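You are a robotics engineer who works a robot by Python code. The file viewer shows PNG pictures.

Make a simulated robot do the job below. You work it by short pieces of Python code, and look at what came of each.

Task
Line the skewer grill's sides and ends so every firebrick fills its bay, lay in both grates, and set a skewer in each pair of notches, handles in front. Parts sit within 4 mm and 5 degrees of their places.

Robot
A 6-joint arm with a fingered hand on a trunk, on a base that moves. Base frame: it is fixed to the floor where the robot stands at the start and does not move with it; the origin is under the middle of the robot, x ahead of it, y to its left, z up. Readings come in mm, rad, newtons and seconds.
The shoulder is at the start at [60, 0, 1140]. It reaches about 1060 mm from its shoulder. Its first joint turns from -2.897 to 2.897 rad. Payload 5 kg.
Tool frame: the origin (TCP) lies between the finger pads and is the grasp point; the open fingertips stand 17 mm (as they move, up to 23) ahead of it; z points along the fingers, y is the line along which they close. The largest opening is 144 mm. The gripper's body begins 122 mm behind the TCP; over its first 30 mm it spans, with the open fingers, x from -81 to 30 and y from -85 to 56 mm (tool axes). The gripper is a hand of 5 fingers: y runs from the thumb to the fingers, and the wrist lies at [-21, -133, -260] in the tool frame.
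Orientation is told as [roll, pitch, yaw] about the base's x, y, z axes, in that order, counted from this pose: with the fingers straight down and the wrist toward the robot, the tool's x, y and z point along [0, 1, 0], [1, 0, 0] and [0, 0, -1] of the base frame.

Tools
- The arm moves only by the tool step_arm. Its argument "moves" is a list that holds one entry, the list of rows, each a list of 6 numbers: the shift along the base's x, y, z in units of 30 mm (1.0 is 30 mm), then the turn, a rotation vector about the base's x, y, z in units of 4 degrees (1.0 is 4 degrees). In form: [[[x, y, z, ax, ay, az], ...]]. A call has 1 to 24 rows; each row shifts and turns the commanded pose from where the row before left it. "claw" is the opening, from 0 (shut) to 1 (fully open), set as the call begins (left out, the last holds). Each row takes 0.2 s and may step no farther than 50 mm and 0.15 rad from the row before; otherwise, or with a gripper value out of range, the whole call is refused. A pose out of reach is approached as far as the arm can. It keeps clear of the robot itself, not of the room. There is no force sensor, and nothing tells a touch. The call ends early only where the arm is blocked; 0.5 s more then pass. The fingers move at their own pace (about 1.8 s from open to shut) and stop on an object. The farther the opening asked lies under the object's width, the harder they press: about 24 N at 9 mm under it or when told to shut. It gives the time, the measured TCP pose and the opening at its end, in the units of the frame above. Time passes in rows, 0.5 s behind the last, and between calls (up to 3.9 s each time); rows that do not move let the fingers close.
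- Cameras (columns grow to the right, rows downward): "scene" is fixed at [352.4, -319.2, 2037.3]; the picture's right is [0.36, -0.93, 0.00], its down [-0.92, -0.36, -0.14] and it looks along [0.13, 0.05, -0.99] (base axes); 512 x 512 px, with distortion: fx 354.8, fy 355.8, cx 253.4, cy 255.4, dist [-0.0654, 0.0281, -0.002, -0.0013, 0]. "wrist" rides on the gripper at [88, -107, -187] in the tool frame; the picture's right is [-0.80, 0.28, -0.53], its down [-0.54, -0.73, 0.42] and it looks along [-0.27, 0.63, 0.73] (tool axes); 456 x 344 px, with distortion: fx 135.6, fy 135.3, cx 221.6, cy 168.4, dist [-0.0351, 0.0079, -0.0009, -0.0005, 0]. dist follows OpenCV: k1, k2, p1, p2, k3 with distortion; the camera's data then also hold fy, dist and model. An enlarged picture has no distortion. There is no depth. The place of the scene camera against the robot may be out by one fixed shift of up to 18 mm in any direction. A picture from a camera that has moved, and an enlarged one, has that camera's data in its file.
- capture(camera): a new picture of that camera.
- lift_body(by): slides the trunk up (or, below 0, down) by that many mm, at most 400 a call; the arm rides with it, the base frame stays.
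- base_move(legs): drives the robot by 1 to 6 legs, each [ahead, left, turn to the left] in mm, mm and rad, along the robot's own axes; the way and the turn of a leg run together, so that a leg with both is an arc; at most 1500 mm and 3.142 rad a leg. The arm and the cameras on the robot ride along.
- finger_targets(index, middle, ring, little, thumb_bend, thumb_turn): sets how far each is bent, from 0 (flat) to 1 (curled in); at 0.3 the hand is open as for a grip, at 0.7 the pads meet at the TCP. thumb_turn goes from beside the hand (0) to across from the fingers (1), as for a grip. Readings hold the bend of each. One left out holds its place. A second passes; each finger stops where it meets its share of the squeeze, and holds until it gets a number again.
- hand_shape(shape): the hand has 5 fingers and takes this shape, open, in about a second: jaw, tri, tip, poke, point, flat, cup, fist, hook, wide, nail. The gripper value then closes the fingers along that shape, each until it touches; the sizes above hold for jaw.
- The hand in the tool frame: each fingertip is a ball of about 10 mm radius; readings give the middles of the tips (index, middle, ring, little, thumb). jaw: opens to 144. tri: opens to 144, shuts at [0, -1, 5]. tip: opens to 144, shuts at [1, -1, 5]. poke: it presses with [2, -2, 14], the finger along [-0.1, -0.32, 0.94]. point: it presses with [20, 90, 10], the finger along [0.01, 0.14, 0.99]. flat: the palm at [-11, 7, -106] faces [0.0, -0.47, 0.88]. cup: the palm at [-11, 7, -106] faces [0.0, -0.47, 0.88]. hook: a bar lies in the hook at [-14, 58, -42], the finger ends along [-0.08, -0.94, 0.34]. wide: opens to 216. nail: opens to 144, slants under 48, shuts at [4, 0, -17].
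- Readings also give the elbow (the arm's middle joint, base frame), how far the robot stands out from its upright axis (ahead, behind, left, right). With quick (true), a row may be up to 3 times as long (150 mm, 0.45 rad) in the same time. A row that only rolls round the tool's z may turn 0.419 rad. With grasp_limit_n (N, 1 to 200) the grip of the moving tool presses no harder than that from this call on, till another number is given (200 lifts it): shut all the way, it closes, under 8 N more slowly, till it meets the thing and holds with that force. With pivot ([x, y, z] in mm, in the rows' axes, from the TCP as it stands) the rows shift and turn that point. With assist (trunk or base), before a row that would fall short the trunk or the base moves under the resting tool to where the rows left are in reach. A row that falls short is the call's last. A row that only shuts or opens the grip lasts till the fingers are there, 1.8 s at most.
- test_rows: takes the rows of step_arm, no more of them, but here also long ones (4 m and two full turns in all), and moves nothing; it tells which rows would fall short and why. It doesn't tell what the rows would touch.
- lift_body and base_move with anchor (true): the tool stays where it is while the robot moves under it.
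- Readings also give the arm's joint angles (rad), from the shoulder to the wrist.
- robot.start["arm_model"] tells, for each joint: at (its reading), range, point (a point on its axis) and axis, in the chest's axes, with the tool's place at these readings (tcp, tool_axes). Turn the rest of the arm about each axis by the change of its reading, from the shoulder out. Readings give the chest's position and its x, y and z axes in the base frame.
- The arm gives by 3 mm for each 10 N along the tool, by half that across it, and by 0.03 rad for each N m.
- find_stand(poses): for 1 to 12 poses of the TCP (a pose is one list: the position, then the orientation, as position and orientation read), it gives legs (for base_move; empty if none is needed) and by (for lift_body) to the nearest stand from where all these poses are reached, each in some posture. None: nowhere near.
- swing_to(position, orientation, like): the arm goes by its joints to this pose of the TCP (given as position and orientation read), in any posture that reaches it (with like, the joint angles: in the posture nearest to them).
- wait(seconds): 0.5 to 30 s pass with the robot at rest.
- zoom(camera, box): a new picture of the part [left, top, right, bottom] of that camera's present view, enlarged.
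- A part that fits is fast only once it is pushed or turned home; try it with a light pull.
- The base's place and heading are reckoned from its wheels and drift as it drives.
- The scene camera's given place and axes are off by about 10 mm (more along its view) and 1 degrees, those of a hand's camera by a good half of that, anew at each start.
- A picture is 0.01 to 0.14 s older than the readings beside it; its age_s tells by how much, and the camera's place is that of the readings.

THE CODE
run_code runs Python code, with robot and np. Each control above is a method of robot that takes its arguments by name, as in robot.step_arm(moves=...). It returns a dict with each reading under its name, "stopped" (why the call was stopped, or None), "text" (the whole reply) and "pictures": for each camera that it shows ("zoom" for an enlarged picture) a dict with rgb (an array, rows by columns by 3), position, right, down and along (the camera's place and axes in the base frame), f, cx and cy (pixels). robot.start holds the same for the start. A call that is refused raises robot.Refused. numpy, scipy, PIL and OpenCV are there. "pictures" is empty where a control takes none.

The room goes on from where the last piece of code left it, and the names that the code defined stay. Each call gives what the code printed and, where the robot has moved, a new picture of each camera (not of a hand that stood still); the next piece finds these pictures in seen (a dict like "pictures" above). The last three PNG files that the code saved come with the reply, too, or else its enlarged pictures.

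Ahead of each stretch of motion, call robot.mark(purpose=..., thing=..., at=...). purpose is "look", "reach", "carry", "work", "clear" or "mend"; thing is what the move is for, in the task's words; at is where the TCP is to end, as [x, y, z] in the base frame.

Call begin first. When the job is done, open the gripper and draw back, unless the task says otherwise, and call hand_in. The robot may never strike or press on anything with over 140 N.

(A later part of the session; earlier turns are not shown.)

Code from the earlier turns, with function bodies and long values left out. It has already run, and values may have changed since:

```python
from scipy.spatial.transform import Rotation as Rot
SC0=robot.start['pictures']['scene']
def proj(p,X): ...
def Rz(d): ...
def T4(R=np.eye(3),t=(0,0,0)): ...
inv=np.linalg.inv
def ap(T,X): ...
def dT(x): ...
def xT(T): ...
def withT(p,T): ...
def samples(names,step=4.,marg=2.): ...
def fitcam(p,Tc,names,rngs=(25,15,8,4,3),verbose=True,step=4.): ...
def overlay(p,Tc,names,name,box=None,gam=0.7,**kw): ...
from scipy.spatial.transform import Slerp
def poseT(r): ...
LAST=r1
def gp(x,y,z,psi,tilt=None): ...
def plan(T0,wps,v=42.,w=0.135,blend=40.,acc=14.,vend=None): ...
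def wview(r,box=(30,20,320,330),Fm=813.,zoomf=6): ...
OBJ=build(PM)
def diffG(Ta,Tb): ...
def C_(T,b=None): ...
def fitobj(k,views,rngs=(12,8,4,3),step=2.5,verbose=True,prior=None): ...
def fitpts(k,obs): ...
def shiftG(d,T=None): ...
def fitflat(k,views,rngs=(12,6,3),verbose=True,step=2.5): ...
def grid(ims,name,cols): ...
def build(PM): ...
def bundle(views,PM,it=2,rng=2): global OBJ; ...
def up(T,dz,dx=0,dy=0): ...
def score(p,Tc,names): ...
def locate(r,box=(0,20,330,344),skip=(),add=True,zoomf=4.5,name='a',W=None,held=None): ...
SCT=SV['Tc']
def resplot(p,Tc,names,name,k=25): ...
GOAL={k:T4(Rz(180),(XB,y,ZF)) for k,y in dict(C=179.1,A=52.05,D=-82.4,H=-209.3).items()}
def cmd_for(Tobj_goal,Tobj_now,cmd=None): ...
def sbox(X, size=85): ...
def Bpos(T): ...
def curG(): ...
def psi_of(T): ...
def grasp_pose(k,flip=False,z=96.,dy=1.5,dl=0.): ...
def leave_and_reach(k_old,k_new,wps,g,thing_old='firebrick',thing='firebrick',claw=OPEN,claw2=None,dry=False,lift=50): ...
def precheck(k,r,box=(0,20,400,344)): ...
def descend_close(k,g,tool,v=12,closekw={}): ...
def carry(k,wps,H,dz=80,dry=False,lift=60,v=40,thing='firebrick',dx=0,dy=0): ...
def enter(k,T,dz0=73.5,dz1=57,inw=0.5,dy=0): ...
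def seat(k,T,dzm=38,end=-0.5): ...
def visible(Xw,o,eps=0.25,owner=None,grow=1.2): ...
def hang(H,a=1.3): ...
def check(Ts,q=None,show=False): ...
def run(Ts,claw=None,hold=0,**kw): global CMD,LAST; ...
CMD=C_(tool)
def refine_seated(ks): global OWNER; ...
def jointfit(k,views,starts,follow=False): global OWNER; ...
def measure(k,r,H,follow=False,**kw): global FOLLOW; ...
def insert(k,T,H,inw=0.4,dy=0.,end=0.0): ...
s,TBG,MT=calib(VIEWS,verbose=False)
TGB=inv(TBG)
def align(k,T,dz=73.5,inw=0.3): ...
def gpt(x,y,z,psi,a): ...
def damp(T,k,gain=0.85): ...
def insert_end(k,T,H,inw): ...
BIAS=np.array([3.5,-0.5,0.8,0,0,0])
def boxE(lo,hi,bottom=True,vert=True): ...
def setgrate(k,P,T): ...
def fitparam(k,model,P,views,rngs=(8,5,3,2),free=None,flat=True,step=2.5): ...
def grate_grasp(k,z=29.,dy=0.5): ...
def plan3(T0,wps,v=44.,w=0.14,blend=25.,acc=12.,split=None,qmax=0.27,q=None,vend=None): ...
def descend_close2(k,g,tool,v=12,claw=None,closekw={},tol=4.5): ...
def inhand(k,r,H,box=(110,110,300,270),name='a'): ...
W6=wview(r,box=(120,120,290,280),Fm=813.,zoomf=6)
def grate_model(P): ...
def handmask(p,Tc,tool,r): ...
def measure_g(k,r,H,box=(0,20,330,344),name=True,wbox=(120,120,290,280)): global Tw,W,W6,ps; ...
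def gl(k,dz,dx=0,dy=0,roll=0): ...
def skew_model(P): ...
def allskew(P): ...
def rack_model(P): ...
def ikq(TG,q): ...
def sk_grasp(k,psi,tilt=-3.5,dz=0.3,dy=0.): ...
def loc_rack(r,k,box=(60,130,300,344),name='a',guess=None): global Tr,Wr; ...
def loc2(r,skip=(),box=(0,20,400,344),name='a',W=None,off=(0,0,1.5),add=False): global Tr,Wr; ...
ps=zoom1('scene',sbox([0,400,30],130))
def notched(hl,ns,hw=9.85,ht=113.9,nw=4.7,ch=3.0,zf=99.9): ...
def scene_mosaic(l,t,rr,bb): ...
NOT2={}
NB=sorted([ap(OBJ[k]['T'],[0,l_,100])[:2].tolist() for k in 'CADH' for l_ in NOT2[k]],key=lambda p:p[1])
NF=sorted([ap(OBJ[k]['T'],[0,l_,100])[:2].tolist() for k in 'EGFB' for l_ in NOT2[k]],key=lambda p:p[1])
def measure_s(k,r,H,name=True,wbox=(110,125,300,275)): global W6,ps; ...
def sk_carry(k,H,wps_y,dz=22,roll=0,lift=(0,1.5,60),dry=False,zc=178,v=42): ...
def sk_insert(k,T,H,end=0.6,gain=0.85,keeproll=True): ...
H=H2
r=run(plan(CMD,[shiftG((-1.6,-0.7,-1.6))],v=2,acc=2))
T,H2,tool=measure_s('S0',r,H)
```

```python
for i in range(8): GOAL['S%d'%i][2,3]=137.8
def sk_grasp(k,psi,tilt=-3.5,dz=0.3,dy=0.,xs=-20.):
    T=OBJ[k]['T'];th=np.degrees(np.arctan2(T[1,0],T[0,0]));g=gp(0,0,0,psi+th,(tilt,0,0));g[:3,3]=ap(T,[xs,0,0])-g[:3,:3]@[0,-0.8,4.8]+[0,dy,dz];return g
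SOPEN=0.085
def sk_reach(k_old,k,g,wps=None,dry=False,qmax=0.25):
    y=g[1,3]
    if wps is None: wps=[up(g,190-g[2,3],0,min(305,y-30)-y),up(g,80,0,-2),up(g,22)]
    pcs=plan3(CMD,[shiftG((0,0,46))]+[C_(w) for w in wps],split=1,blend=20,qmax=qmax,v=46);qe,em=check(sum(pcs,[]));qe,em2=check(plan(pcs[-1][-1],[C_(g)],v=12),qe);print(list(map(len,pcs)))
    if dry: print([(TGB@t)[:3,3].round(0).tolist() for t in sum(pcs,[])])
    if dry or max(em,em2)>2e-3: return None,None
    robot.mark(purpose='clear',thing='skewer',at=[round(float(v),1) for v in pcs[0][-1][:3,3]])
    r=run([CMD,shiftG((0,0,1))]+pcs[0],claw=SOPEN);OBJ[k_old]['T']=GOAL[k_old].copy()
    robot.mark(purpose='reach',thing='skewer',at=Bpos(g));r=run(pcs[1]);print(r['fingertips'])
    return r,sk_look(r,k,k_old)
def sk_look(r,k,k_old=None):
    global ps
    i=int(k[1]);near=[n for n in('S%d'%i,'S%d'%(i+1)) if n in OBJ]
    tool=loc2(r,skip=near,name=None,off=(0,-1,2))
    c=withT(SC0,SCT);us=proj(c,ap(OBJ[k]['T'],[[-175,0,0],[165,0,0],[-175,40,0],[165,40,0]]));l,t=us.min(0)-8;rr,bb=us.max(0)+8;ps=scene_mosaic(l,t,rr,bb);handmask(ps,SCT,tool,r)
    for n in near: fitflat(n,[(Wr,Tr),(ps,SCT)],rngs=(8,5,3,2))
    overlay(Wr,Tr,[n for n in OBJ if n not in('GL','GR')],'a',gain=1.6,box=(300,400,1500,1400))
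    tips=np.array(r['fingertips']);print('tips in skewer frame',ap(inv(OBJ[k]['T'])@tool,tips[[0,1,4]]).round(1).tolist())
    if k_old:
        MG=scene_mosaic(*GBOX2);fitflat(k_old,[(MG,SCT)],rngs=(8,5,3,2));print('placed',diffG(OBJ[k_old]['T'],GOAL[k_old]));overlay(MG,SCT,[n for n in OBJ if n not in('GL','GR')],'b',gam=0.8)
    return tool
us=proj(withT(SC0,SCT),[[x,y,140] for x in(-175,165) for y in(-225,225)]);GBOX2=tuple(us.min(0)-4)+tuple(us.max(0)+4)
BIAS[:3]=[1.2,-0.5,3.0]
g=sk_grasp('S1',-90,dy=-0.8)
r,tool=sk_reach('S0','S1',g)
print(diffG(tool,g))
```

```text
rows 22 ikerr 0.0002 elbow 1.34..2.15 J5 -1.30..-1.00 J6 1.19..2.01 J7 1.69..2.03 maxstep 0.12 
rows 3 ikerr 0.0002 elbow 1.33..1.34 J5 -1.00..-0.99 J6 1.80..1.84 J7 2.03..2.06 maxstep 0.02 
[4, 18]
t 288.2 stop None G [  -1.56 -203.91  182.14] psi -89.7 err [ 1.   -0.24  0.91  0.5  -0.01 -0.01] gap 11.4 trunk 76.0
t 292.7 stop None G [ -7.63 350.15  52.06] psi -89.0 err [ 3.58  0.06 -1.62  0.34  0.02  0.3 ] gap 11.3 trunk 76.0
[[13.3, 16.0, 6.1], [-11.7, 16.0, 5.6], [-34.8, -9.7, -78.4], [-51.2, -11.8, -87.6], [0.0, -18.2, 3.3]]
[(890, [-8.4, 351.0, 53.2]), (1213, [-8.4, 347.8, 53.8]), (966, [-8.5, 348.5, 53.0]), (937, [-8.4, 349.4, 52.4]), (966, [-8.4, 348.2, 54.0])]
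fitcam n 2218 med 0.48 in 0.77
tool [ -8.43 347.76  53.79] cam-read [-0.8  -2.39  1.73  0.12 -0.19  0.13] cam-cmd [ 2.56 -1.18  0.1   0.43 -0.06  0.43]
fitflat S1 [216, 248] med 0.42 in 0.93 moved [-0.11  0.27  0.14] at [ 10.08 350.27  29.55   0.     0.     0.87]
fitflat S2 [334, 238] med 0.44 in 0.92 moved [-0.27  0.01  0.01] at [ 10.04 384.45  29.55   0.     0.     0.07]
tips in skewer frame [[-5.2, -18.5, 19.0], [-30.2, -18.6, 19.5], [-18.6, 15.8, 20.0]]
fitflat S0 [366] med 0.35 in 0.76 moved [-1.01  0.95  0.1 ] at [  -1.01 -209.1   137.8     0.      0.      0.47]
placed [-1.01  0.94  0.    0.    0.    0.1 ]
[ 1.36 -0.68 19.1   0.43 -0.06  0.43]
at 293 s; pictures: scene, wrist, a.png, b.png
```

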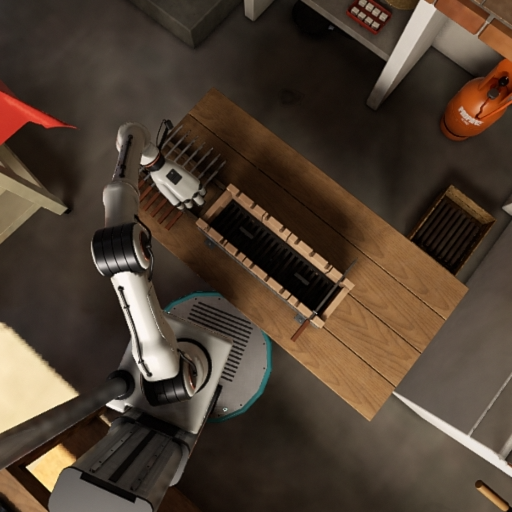

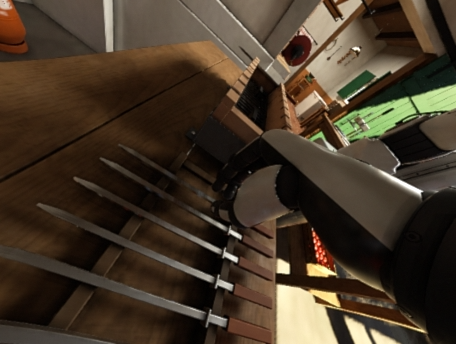

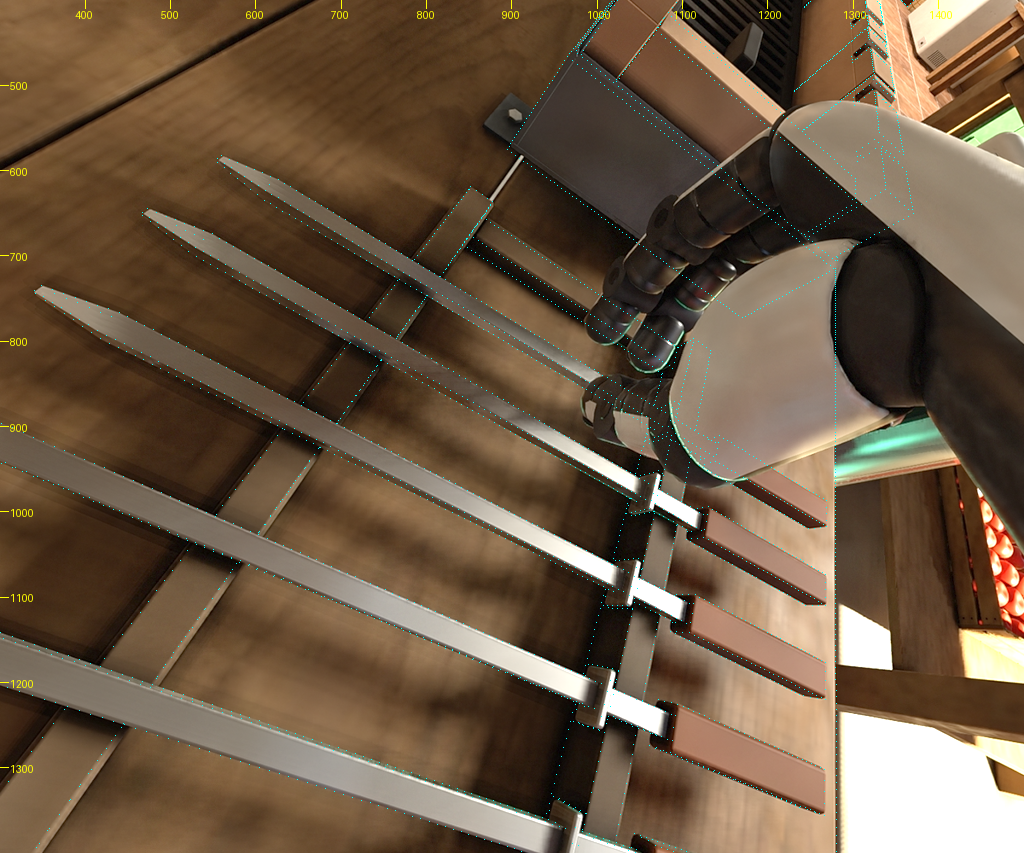

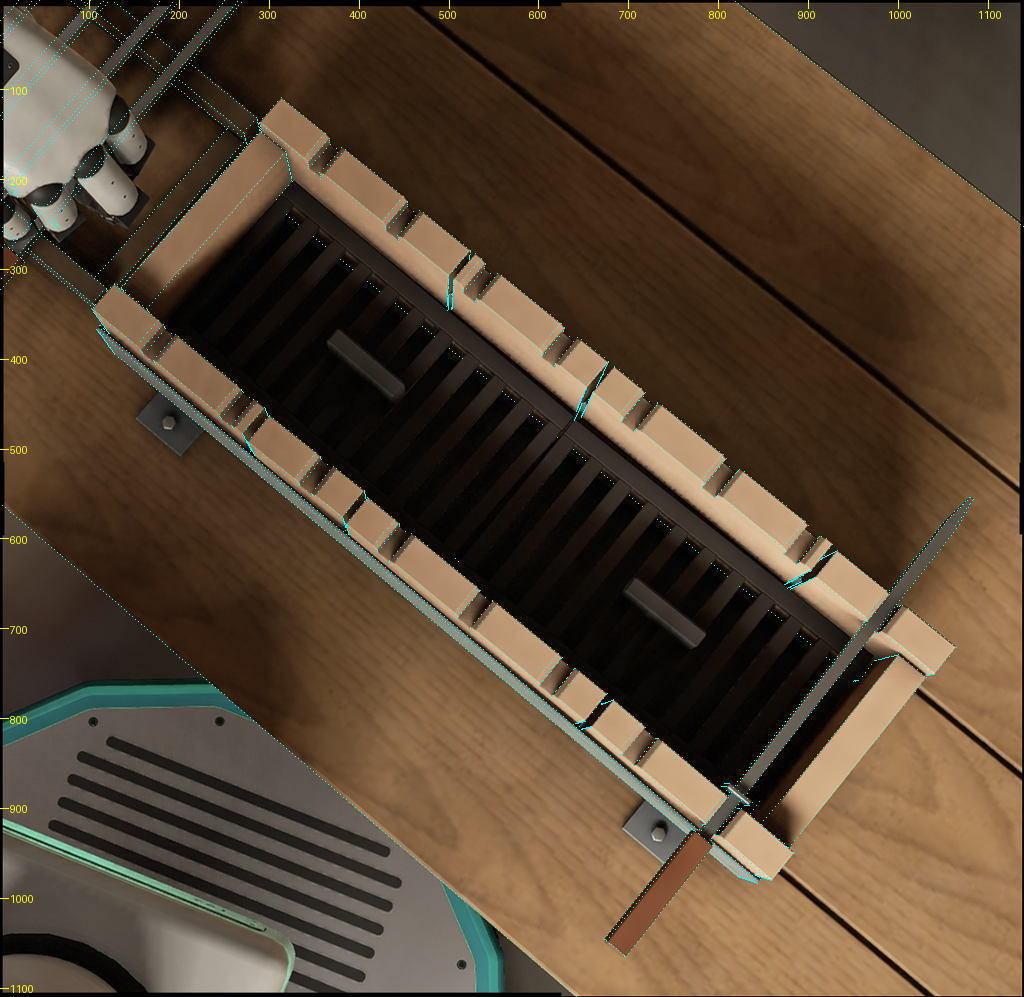

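```python
def sk_pick(k,g,tool,r,lat=0.6):
    tg=tool.copy();tg[2,3]=g[2,3];d=g[1,3]-tool[1,3]
    if abs(d)>1.0: tg[1,3]+=lat*d
    r0=r;pth=plan(CMD,([cmd_for(up(tg,tool[2,3]-g[2,3]-3),tool)] if abs(d)>2.5 else [])+[cmd_for(tg,tool)],v=8,acc=4,blend=2)
    r=run(pth);tool=sk_look(r,k)
    tp=ap(inv(OBJ[k]['T'])@tool,np.array(r['fingertips'])[[0,1,4]]);zm=(tp[:2,2].mean()+tp[2,2])/2;ym=(tp[:2,1].mean()+tp[2,1])/2
    if abs(zm)>1.9 or abs(ym)>3.5: print('NOT closing',ym,zm);return r,None,tool
    r=run([],claw=0,hold=1);print(np.array(r['fingertips'])[[0,1,4]].tolist())
    if not 1.5<r['finger_gap']<6: print('odd gap');return r,None,tool
    H=inv(tool)@OBJ[k]['T'];c=ap(H,[tp[2,0],0,0]);H[1,3]+=-0.6-c[1]
    return r,H,tool
g=sk_grasp('S1',-90,dy=-0.5)
r,H,tool=sk_pick('S1',g,tool,r)
if H is not None:
    BIAS[:3]=[2.5,-1.3,1.2]
    r=sk_carry('S1',H,[(345,180,0),(220,182,0.3)],lift=(0,0,60))
    if r: T,H2,tool=measure_s('S1',r,H)
```

```text
t 293.8 stop None G [-10.12 350.9   34.97] psi -89.0 err [1.23 0.89 0.38 0.23 0.05 0.3 ] gap 11.3 trunk 76.0
[(829, [-10.2, 350.2, 35.2]), (984, [-10.1, 348.1, 34.4]), (783, [-10.1, 349.2, 35.5]), (815, [-10.3, 349.1, 35.3]), (865, [-10.4, 348.2, 34.7])]
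fitcam n 1718 med 0.45 in 0.84
tool [-10.1  348.1   34.37] cam-read [ 0.02 -2.8  -0.6   0.05 -0.19  0.09] cam-cmd [ 0.9  -1.56 -0.22  0.25 -0.06  0.39]
fitflat S1 [216, 151] med 0.54 in 0.69 moved [-0.16  1.6   0.26] at [  9.9  351.87  29.55   0.     0.     1.13]
fitflat S2 [289, 92] med 0.28 in 0.88 moved [-0.03  1.78 -0.02] at [ 10.01 386.24  29.55   0.     0.     0.05]
tips in skewer frame [[-6.8, -19.7, -0.3], [-31.8, -19.7, 0.1], [-20.1, 14.6, 0.5]]
t 294.7 stop None G [ -9.9  350.87  35.07] psi -89.0 err [1.43 0.79 0.48 0.34 0.02 0.3 ] gap 1.6 trunk 76.0
[[12.0, 10.2, 5.9], [-12.2, 11.1, 5.5], [-0.1, -13.2, 4.5]]
rows 20 ikerr 0.0002 elbow 1.33..2.25 J5 -1.19..-0.99 J6 1.20..2.06 J7 1.78..2.05 maxstep 0.13 
rows 3 ikerr 0.0002 elbow 2.25..2.26 J5 -1.20..-1.19 J6 1.15..1.20 J7 1.81..1.87 maxstep 0.03 
[20]
clearance (np.float64(5.5), 'B', 19)
t 299.8 stop None G [ -20.7  -150.09  160.68] psi -89.7 err [ 1.51 -1.35 -2.56  0.12 -0.2   0.04] gap 1.6 trunk 76.0
[(575, [-19.5, -149.8, 161.8]), (575, [-19.5, -149.8, 161.8]), (588, [-19.7, -149.8, 161.6]), (592, [-19.7, -149.9, 161.6]), (414, [-19.7, -151.3, 162.4])]
fitcam n 841 med 0.26 in 0.87
tool [ -19.72 -149.85  161.6 ] cam-read [ 0.99  0.23  0.92 -0.01 -0.19  0.13] cam-cmd [ 2.85 -0.56 -1.65  0.17 -0.35  0.17]
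[(199, [1.6, 16.2, 0.7, 2.2]), (199, [1.6, 16.2, 0.7, 2.2]), (199, [1.6, 16.2, 0.7, 2.2]), (199, [1.6, 16.2, 0.7, 2.2]), (60, [-7.0, 8.1, -6.0, 2.8]), (55, [-2.8, 16.2, 1.1, 0.3])]
fitobj S1 [336, 383] med 0.22 in 0.84 moved [-0.01 -0.01 -0.01  0.06 -0.01  0.01] sd [0.19 0.1  0.18 0.72 0.09 0.05]
slip [-0.87  0.81 -3.1   1.62  1.01  1.99] 
TO GOAL [-0.48  1.62 16.18  1.78  0.68  2.17] front y,z [-1.2 17. ] back y,z [ 4.45 15.35]
at 300 s; pictures: scene, wrist, a.png, b.png
```

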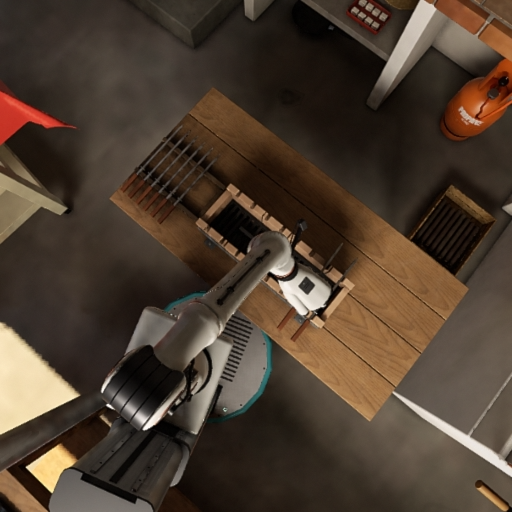

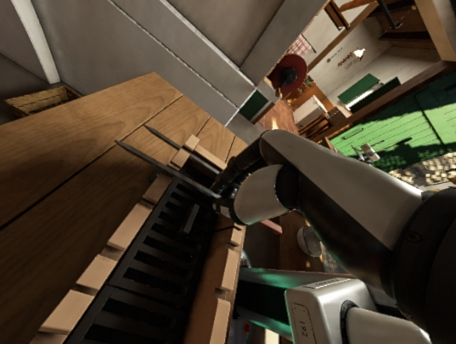

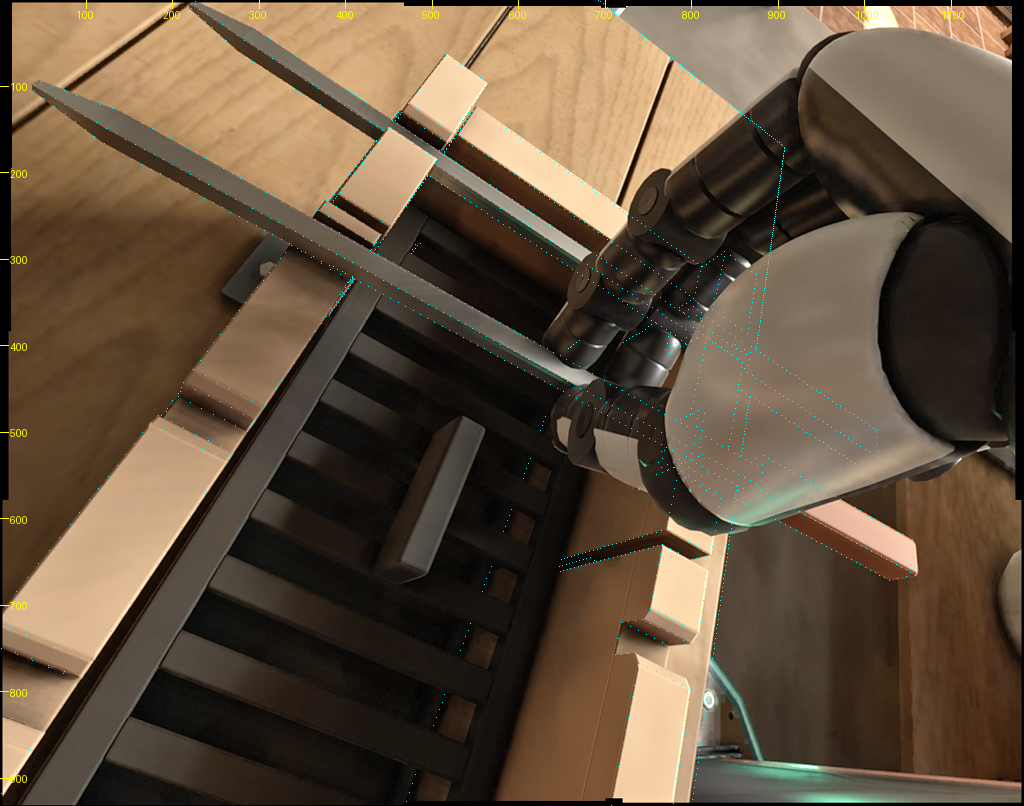

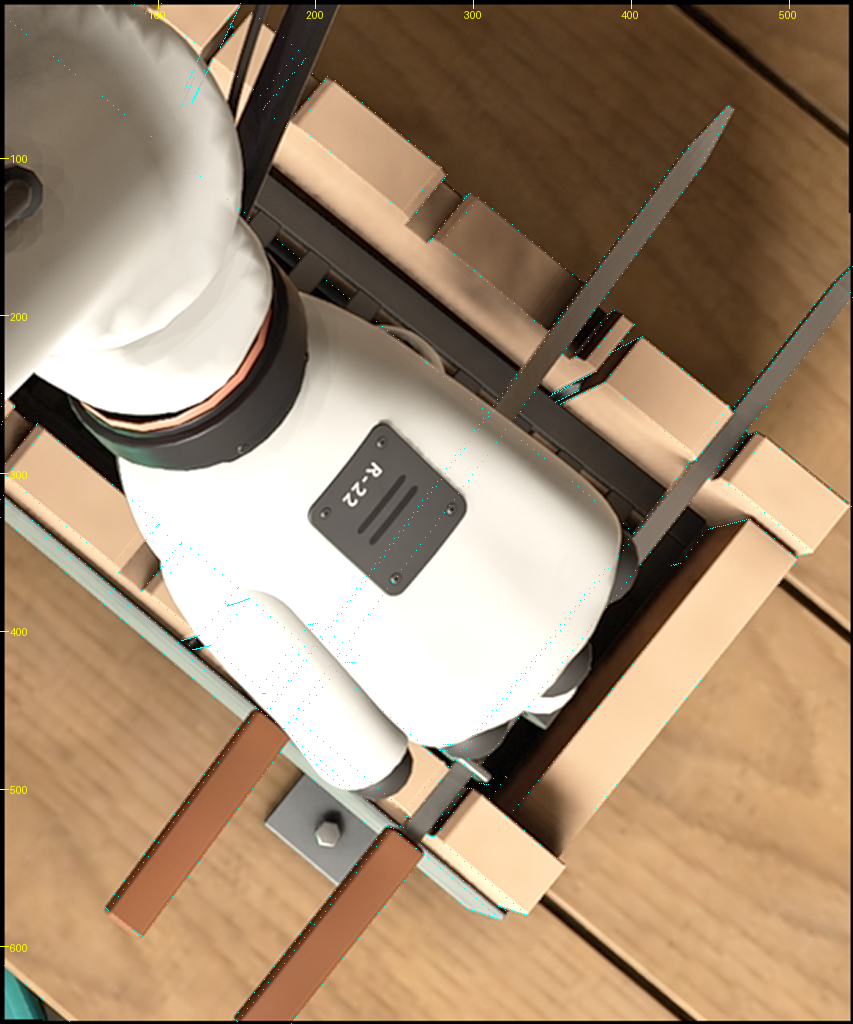

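```python
H=H2;print(ap(H,[-20,0,0]))
r,T,H2,tool=sk_insert('S1',T,H,end=0.2)
```

```text
[-0.8  -0.86  7.36]
rows 7 ikerr 0.0001 elbow 2.24..2.25 J5 -1.19..-1.18 J6 1.18..1.22 J7 1.81..1.89 maxstep 0.02 
t 301.5 stop None G [ -21.14 -149.17  146.28] psi -91.7 err [ 1.28  0.26 -0.74  0.35  0.14  0.23] gap 1.6 trunk 76.0
[(581, [-20.0, -149.8, 147.8]), (581, [-20.0, -149.8, 147.8]), (582, [-20.0, -149.8, 147.8]), (585, [-20.0, -149.9, 147.7]), (583, [-20.1, -149.9, 147.7])]
fitcam n 787 med 0.21 in 0.9
tool [ -20.04 -149.85  147.74] cam-read [ 1.1  -0.69  1.46  0.03 -0.14  0.02] cam-cmd [ 2.22 -0.02  0.71  0.32  0.11  0.24]
[(173, [1.0, 2.4, 0.5, 0.1]), (173, [1.0, 2.4, 0.5, 0.1]), (171, [1.0, 2.5, 0.5, 0.1]), (171, [1.0, 2.5, 0.5, 0.1]), (171, [1.0, 2.5, 0.5, 0.1]), (171, [1.0, 2.5, 0.5, 0.1])]
fitobj S1 [264, 373] med 0.23 in 0.84 moved [ 0.02 -0.02 -0.04  0.01 -0.03  0.01] sd [0.21 0.11 0.19 0.77 0.1  0.05]
slip [0.13 0.07 0.03 0.11 0.01 0.01] 
TO GOAL [-0.62  1.01  2.4   2.05  0.48  0.08] front y,z [0.9  3.01] back y,z [1.12 1.8 ]
at 302 s; pictures: scene, wrist, a.png, b.png
```

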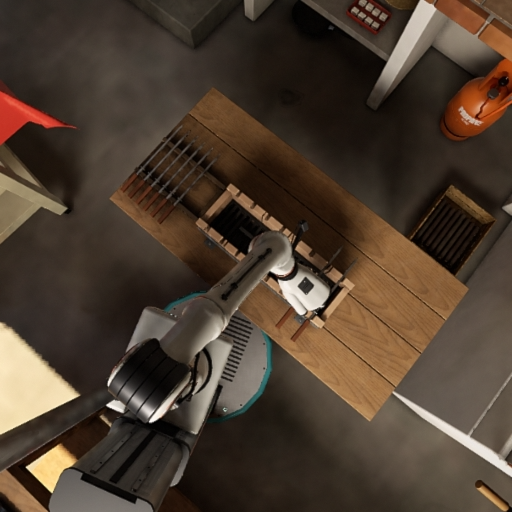

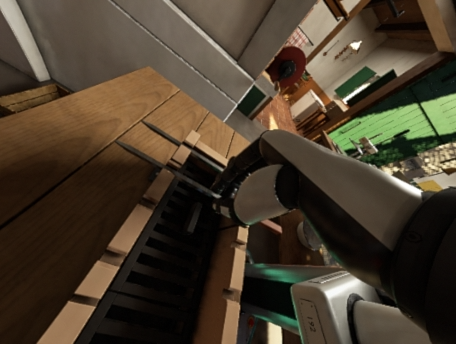

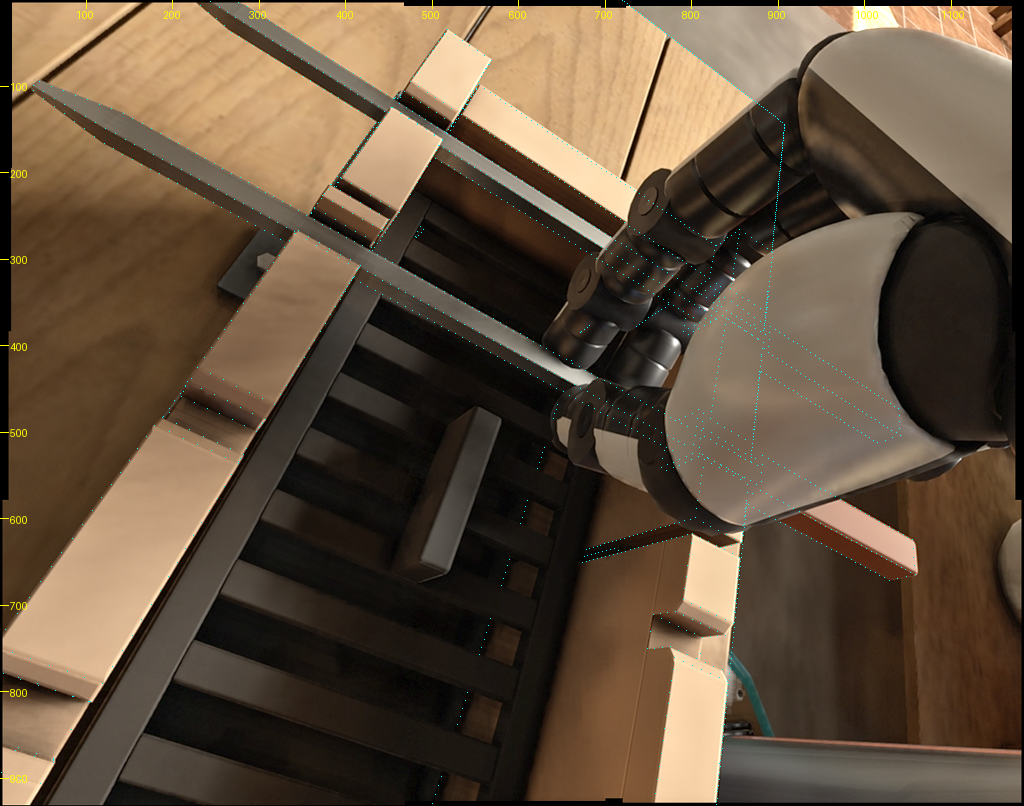

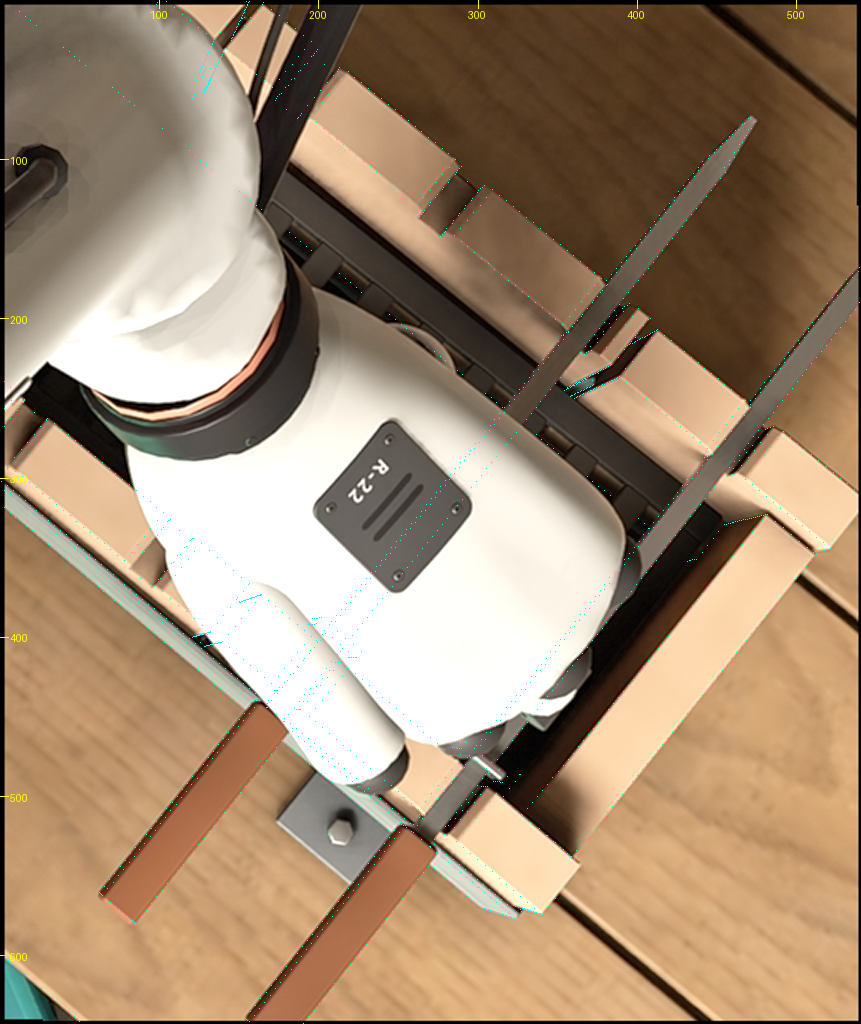

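```python
def sk_settle(k,T):
    d=diffG(T,GOAL[k]);s=np.array([-d[0]*0.7 if abs(d[0])>1.2 else 0,-d[1]*0.5,-d[2] if d[2]>0.9 else 0])
    if abs(s[0])>0 or abs(s[2])>0: return run(plan(CMD,[shiftG(s)],v=3,acc=3))
def sk_look(r,k,k_old=None):
    global ps
    i=int(k[1]);near=[n for n in('S%d'%i,'S%d'%(i+1)) if n in OBJ]
    c=withT(SC0,SCT);us=proj(c,ap(OBJ[k]['T'],[[-175,0,0],[165,0,0],[-175,40,0],[165,40,0]]));l,t=us.min(0)-8;rr,bb=us.max(0)+8;ps=scene_mosaic(l,t,rr,bb);handmask(ps,SCT,TGB@poseT(r),r)
    old={n:OBJ[n]['T'].copy() for n in near}
    for n in near: fitflat(n,[(ps,SCT)],rngs=(5,3,2))
    if k_old:
        MG=scene_mosaic(*GBOX2);fitflat(k_old,[(MG,SCT)],rngs=(8,5,3,2));print('placed',diffG(OBJ[k_old]['T'],GOAL[k_old]))
    tool=loc2(r,name=None,off=(0,-1.5,1.8))
    for n in near: fitflat(n,[(Wr,Tr),(ps,SCT)],rngs=(4,3,2))
    overlay(Wr,Tr,[n for n in OBJ if n not in('GL','GR')],'a',gain=1.6,box=(300,400,1500,1400));overlay(ps,SCT,[n for n in OBJ if n not in('GL','GR')],'b',gain=1.4)
    tips=np.array(r['fingertips']);print('tips in skewer frame',ap(inv(OBJ[k]['T'])@tool,tips[[0,1,4]]).round(1).tolist())
    return tool
sk_settle('S1',T)
BIAS[:3]=[1.5,-1.3,0.3]
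OBJ['S2']['T']=T4(Rz(0.05),(10.0,385.5,29.55))
g=sk_grasp('S2',-90,dy=-0.5,dz=-1.0,xs=-17)
r,tool=sk_reach('S1','S2',g)
print(diffG(tool,sk_grasp('S2',-90,dy=-0.5,dz=-1.0,xs=-17)))
```

```text
t 302.2 stop None G [ -19.26 -150.96  145.48] psi -91.7 err [ 2.64 -1.56  0.86  0.35  0.14  0.23] gap 1.6 trunk 76.0
rows 21 ikerr 0.0002 elbow 1.17..2.25 J5 -1.19..-1.04 J6 1.18..2.06 J7 1.77..1.97 maxstep 0.13 
rows 3 ikerr 0.0002 elbow 1.16..1.17 J5 -1.04..-1.02 J6 1.92..1.96 J7 1.97..2.00 maxstep 0.02 
[4, 17]
t 304.7 stop None G [ -20.45 -145.48  186.28] psi -91.7 err [ 1.48 -0.79  0.8   0.35  0.13  0.2 ] gap 10.6 trunk 76.0
t 309.1 stop None G [ -5.31 387.48  55.88] psi -89.8 err [ 3.57  0.58  0.79  0.26 -0.2   0.14] gap 10.6 trunk 76.0
[[12.5, 15.9, 6.1], [-12.7, 15.6, 5.3], [-35.6, -10.5, -77.3], [-50.6, -12.1, -88.1], [-0.6, -16.9, 4.3]]
fitflat S2 [246] med 0.13 in 0.92 moved [ 0.17 -1.16 -0.05] at [ 10.17 384.34  29.55   0.     0.    -0.  ]
fitflat S3 [237] med 0.13 in 0.92 moved [ 0.37 -0.13 -0.05] at [ 10.07 420.18  29.55   0.     0.    -0.01]
fitflat S1 [425] med 0.38 in 0.76 moved [-0.24  0.4   0.35] at [  -0.25 -149.76  137.8     0.      0.      0.62]
placed [-0.25  0.4   0.    0.    0.    0.35]
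[(1213, [-6.7, 387.0, 57.0]), (1645, [-6.8, 384.4, 57.9]), (1321, [-6.8, 385.2, 57.0]), (1209, [-6.8, 385.5, 56.5]), (1621, [-6.8, 384.4, 58.0])]
fitcam n 2994 med 0.5 in 0.8
tool [ -6.77 384.41  57.88] cam-read [-1.46 -3.07  2.01  0.08 -0.22  0.01] cam-cmd [ 1.73 -1.37  2.79  0.39 -0.33  0.15]
fitflat S2 [202, 247] med 0.27 in 0.94 moved [-0.    0.08  0.04] at [ 10.17 384.41  29.55   0.     0.     0.04]
fitflat S3 [340, 239] med 0.3 in 0.94 moved [0.07 0.07 0.05] at [ 10.14 420.25  29.55   0.     0.     0.04]
tips in skewer frame [[-4.4, -16.2, 23.2], [-29.6, -15.9, 23.8], [-17.6, 16.6, 23.1]]
[ 0.06  1.01 24.49  0.39 -0.33  0.16]
at 309 s; pictures: scene, wrist, a.png, b.png
```

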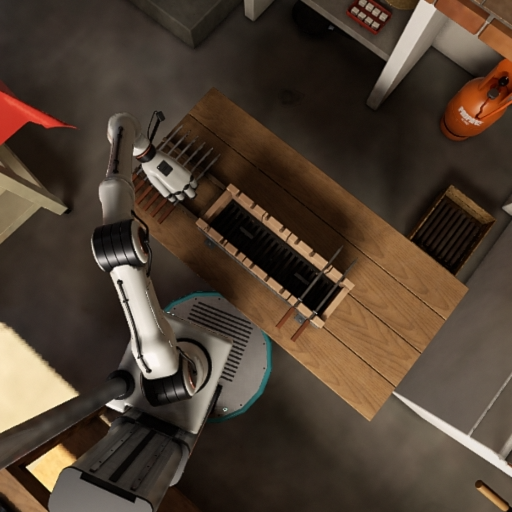

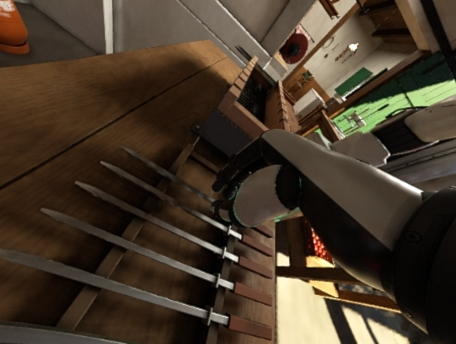

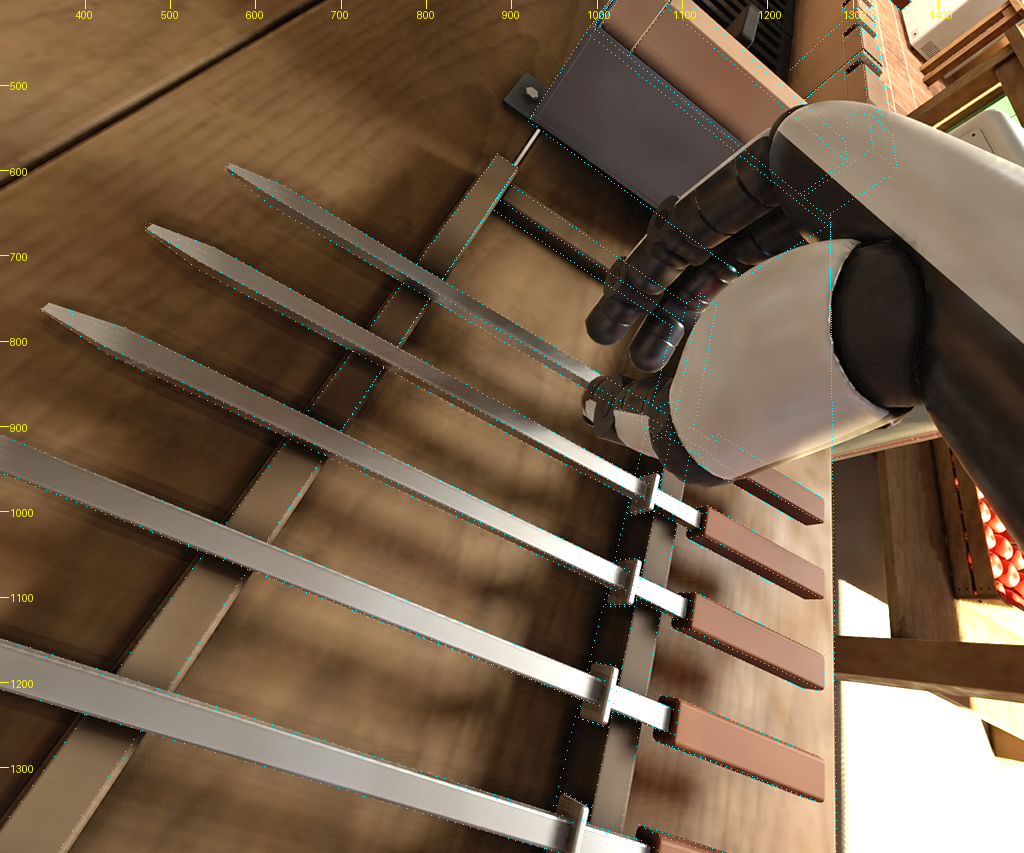

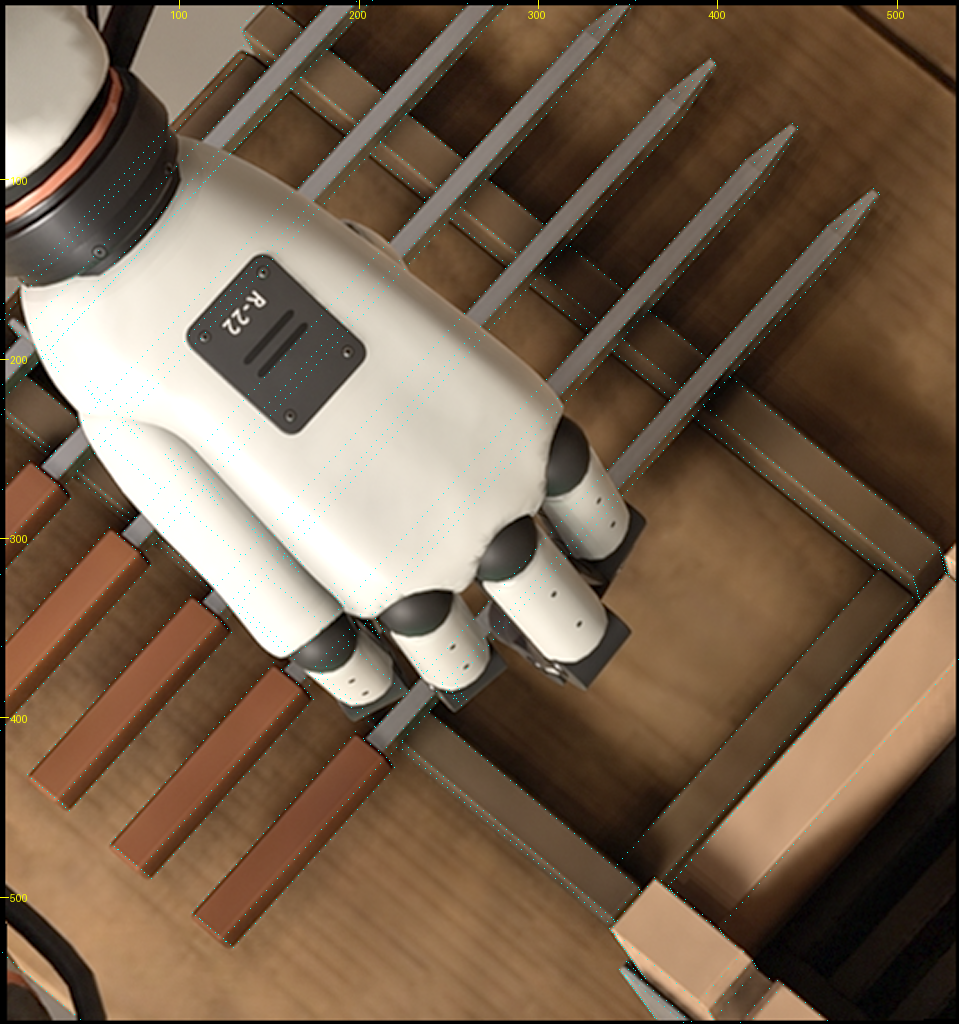

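```python
def loc2(r,skip=(),box=(0,20,400,344),name='a',W=None,off=(0,0,1.5),add=False):
    global Wr,Tr
    Wr=wview(r,box=box,Fm=610.,zoomf=4.5) if W is None else W
    pred=up(TGB@poseT(r),off[2],off[0],off[1])@MT;names=[n for n in OBJ if n not in skip and n not in('GL','GR')];best=[]
    solid=[n for n in names if n[0]!='S']
    T1=fitcam(Wr,pred,solid,rngs=(10,6,4,3,2),verbose=False,step=5)
    def tr(T0,rn): T=fitcam(Wr,T0,names,rngs=rn,verbose=False,step=6);best.append((score(Wr,T,names),T))
    tr(T1,(3,2,1.5));tr(pred,(8,5,3,2,1.5))
    for it in range(3):
        s0,Tb=max(best,key=lambda a:a[0])
        for d in[(0,-1.3,1.3),(0,1.3,-1.3),(0,1.3,1.3),(0,-1.3,-1.3),(0,0,2.2)]: tr(up(Tb,d[2],d[0],d[1]),(4,3,2,1.5))
        if max(b[0] for b in best)<s0*1.03: break
    best.sort(key=lambda a:-a[0]);print([(round(s),(T@inv(MT))[:3,3].round(1).tolist()) for s,T in best[:8:2]])
    Tr=fitcam(Wr,best[0][1],names,rngs=(1.5,));tool=Tr@inv(MT)
    print('tool',tool[:3,3],'cam-read',diffG(tool,TGB@poseT(r)),'cam-cmd',diffG(tool,TGB@CMD))
    if name: overlay(Wr,Tr,[n for n in OBJ if n not in('GL','GR')],name,gain=1.6)
    return tool
def sk_carry2(k,H,wps,**kw):
    r=sk_carry(k,H,wps,**kw)
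    if r is None: return None,None,None,None
    T,H2,tool=measure_s(k,r,H);print('blade in hand',ap(H2,[-17,0,0]));return r,T,H2,tool
g=sk_grasp('S2',-90,dy=-0.3,dz=-0.3,xs=-17)
r,H,tool=sk_pick('S2',g,tool,r)
if H is not None:
    BIAS[:3]=[2.6,-0.8,0.5]
    r,T,H2,tool=sk_carry2('S2',H,[(378,180,0),(250,182,0.3)],lift=(0,0,60))
```

```text
t 310.4 stop None G [ -4.28 385.    30.97] psi -89.9 err [ 3.75 -2.1  -0.32  0.05 -0.13  0.02] gap 10.6 trunk 76.0
fitflat S2 [249] med 0.13 in 0.92 moved [-0.04 -0.08 -0.04] at [ 10.12 384.33  29.55   0.     0.    -0.01]
fitflat S3 [241] med 0.12 in 0.92 moved [-0.07 -0.08 -0.05] at [ 10.07 420.17  29.55   0.     0.    -0.01]
[(1490, [-6.2, 383.1, 33.7]), (1490, [-6.2, 383.1, 33.7]), (1432, [-6.2, 383.0, 33.4]), (1253, [-6.2, 382.6, 32.6])]
fitcam n 2588 med 0.43 in 0.79
tool [ -6.23 383.06  33.73] cam-read [-1.95 -1.94  2.76  0.18 -0.06  0.12] cam-cmd [ 2.27 -2.72  2.43  0.27 -0.17  0.14]
fitflat S2 [209, 249] med 0.24 in 0.94 moved [-0.03  0.03  0.05] at [ 10.1  384.36  29.55   0.     0.     0.04]
fitflat S3 [297, 242] med 0.24 in 0.95 moved [0.05 0.04 0.06] at [ 10.12 420.21  29.55   0.     0.     0.05]
tips in skewer frame [[-3.8, -17.5, -1.0], [-29.0, -17.2, -0.3], [-17.0, 15.3, -1.1]]
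t 311.7 stop None G [ -4.22 385.12  31.17] psi -90.0 err [ 3.85 -2.   -0.12  0.23 -0.31 -0.03] gap 1.4 trunk 76.0
[[12.8, 9.9, 6.2], [-12.1, 10.6, 4.9], [-0.1, -13.5, 4.0]]
odd gap
at 312 s; pictures: scene, wrist, a.png, b.png
```

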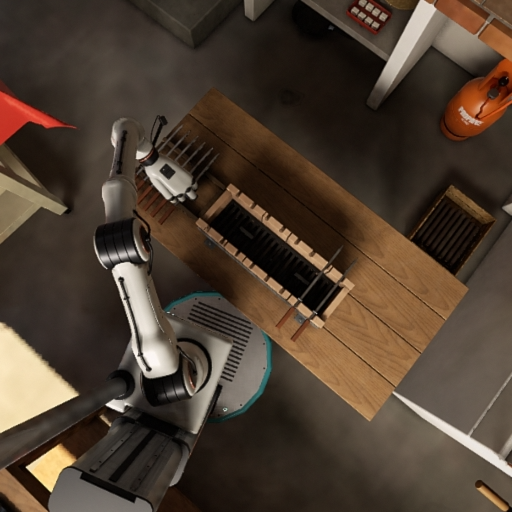

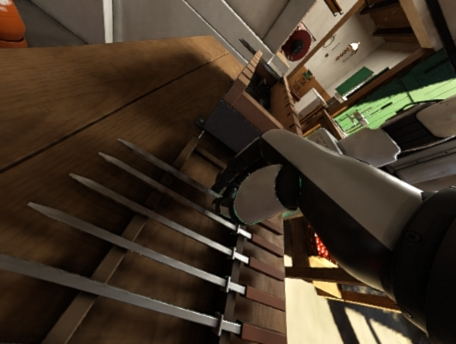

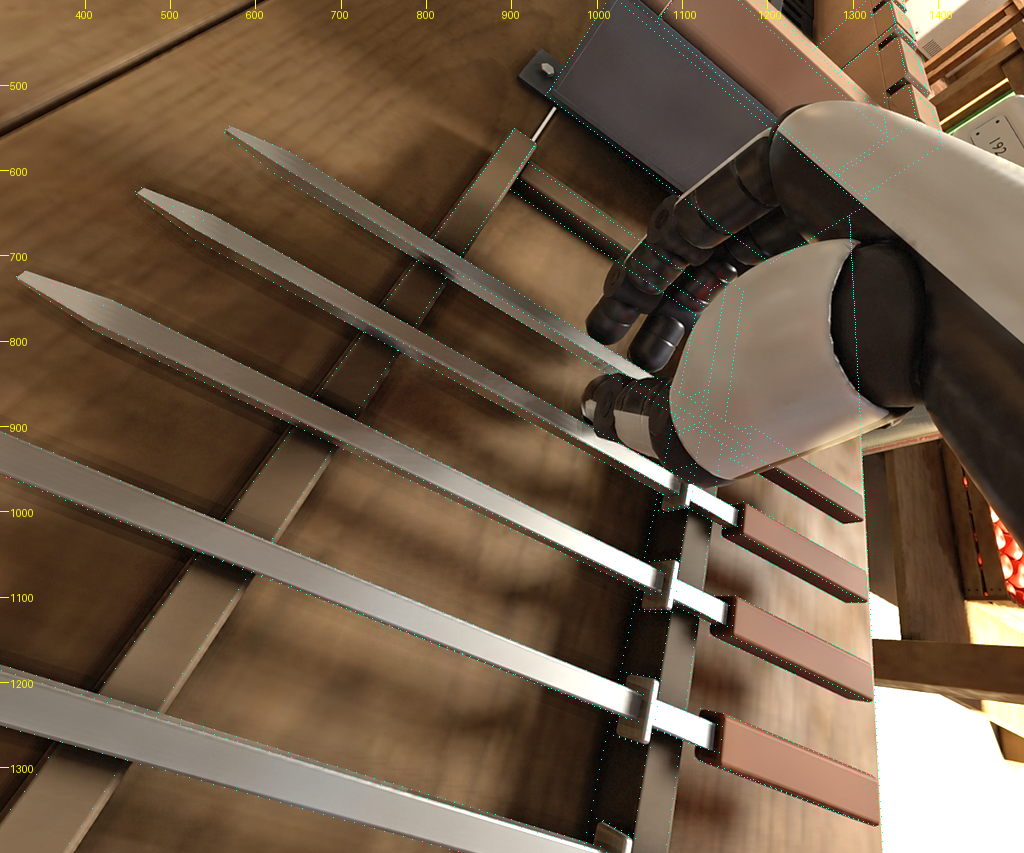

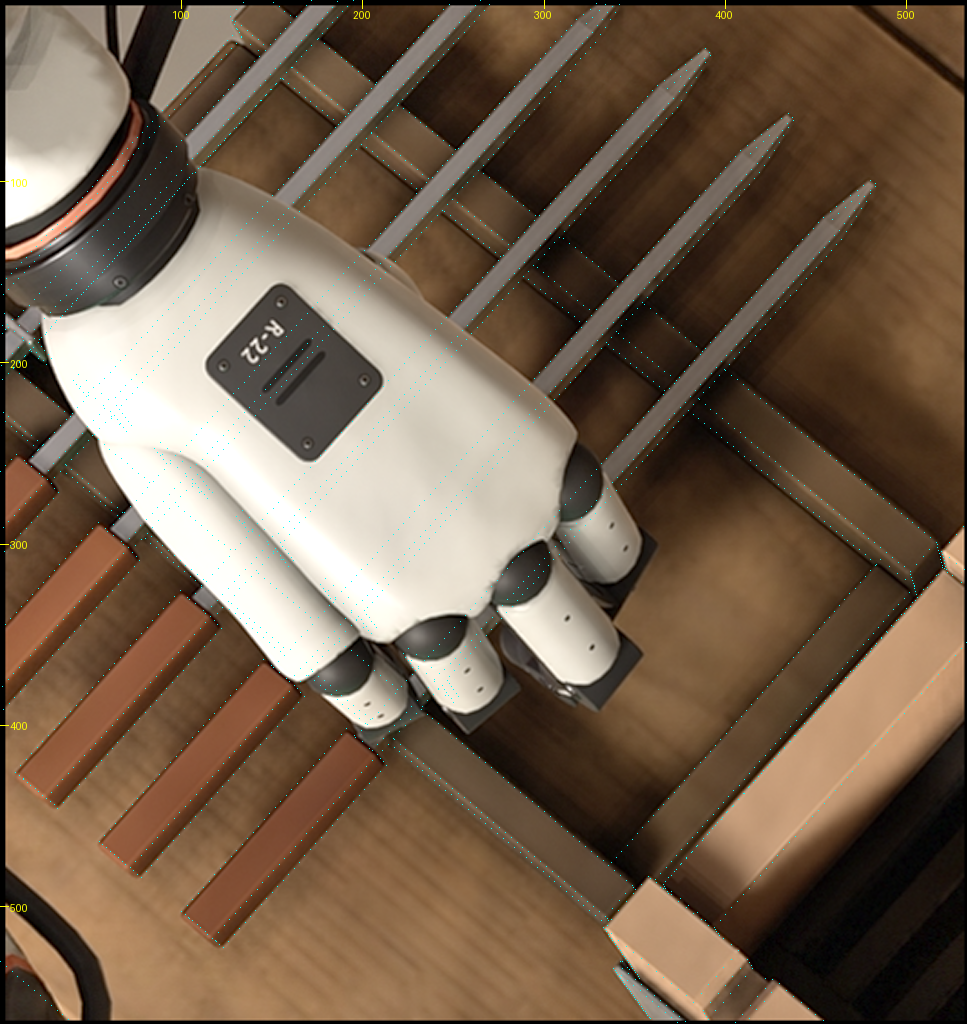

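```python
def sk_pick(k,g,tool,r,lat=0.6):
    tg=tool.copy();tg[2,3]=g[2,3];d=g[1,3]-tool[1,3]
    if abs(d)>1.0: tg[1,3]+=lat*d
    pth=plan(CMD,([cmd_for(up(tg,tool[2,3]-g[2,3]-3),tool)] if abs(d)>2.5 else [])+[cmd_for(tg,tool)],v=8,acc=4,blend=2)
    r=run(pth);tool=sk_look(r,k)
    tp=ap(inv(OBJ[k]['T'])@tool,np.array(r['fingertips'])[[0,1,4]]);zm=(tp[:2,2].mean()+tp[2,2])/2;ym=(tp[:2,1].mean()+tp[2,1])/2
    if abs(zm)>1.9 or abs(ym)>3.5: print('NOT closing',ym,zm);return r,None,tool
    return sk_close(k,tool)
def sk_close(k,tool,close=True):
    r=run([],claw=0,hold=1) if close else LAST;tp=np.array(r['fingertips'])[[0,1,4]];print(tp.tolist())
    if not 0.5<r['finger_gap']<6: print('odd gap');return r,None,tool
    H=inv(tool)@OBJ[k]['T'];xs=ap(inv(H),[0,0,4.8])[0];c=ap(H,[xs,0,0]);H[1,3]+=-0.8-c[1]
    return r,H,tool
r,H,tool=sk_close('S2',tool,close=False)
BIAS[:3]=[2.6,-0.8,0.5]
r,T,H2,tool=sk_carry2('S2',H,[(378,180,0),(250,182,0.3)],lift=(0,0,60))
```

```text
[[12.8, 9.9, 6.2], [-12.1, 10.6, 4.9], [-0.1, -13.5, 4.0]]
rows 19 ikerr 0.0002 elbow 1.16..2.23 J5 -1.17..-1.02 J6 1.29..2.16 J7 1.78..2.00 maxstep 0.15 
rows 3 ikerr 0.0002 elbow 2.23..2.24 J5 -1.16..-1.16 J6 1.24..1.29 J7 1.85..1.92 maxstep 0.02 
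[19]
clearance (np.float64(5.4), 'F', 18)
t 316.6 stop None G [-16.22 -90.8  164.8 ] psi -89.7 err [ 2.26 -1.76  1.36  0.37 -0.12  0.03] gap 1.1 trunk 76.0
[(750, [-15.0, -90.9, 165.1]), (749, [-15.0, -90.9, 165.1]), (749, [-15.0, -90.9, 165.1]), (698, [-15.0, -91.2, 164.4])]
fitcam n 1073 med 0.28 in 0.88
tool [-15.05 -90.88 165.11] cam-read [ 1.18 -0.08  0.31 -0.04 -0.18 -0.03] cam-cmd [ 3.88 -1.03  1.67  0.35 -0.17 -0.01]
[(201, [0.3, 22.6, 0.1, 0.9]), (201, [0.3, 22.7, 0.1, 0.9]), (188, [0.4, 22.7, 0.1, 0.9]), (188, [0.4, 22.7, 0.1, 0.9]), (188, [0.4, 22.7, 0.1, 0.9]), (178, [0.2, 22.5, 0.1, 0.9])]
fitobj S2 [313, 437] med 0.32 in 0.92 moved [ 0.   -0.01 -0.   -0.01  0.01 -0.  ] sd [0.26 0.09 0.19 0.72 0.09 0.05]
slip [-0.81  0.54 -0.58 -0.13  0.28  0.86] 
TO GOAL [ 0.48  0.33 22.64  0.22  0.11  0.85] front y,z [-0.78 22.78] back y,z [ 1.44 22.5 ]
blade in hand [-1.5  -1.11  4.58]
at 317 s; pictures: scene, wrist, a.png, b.png
```

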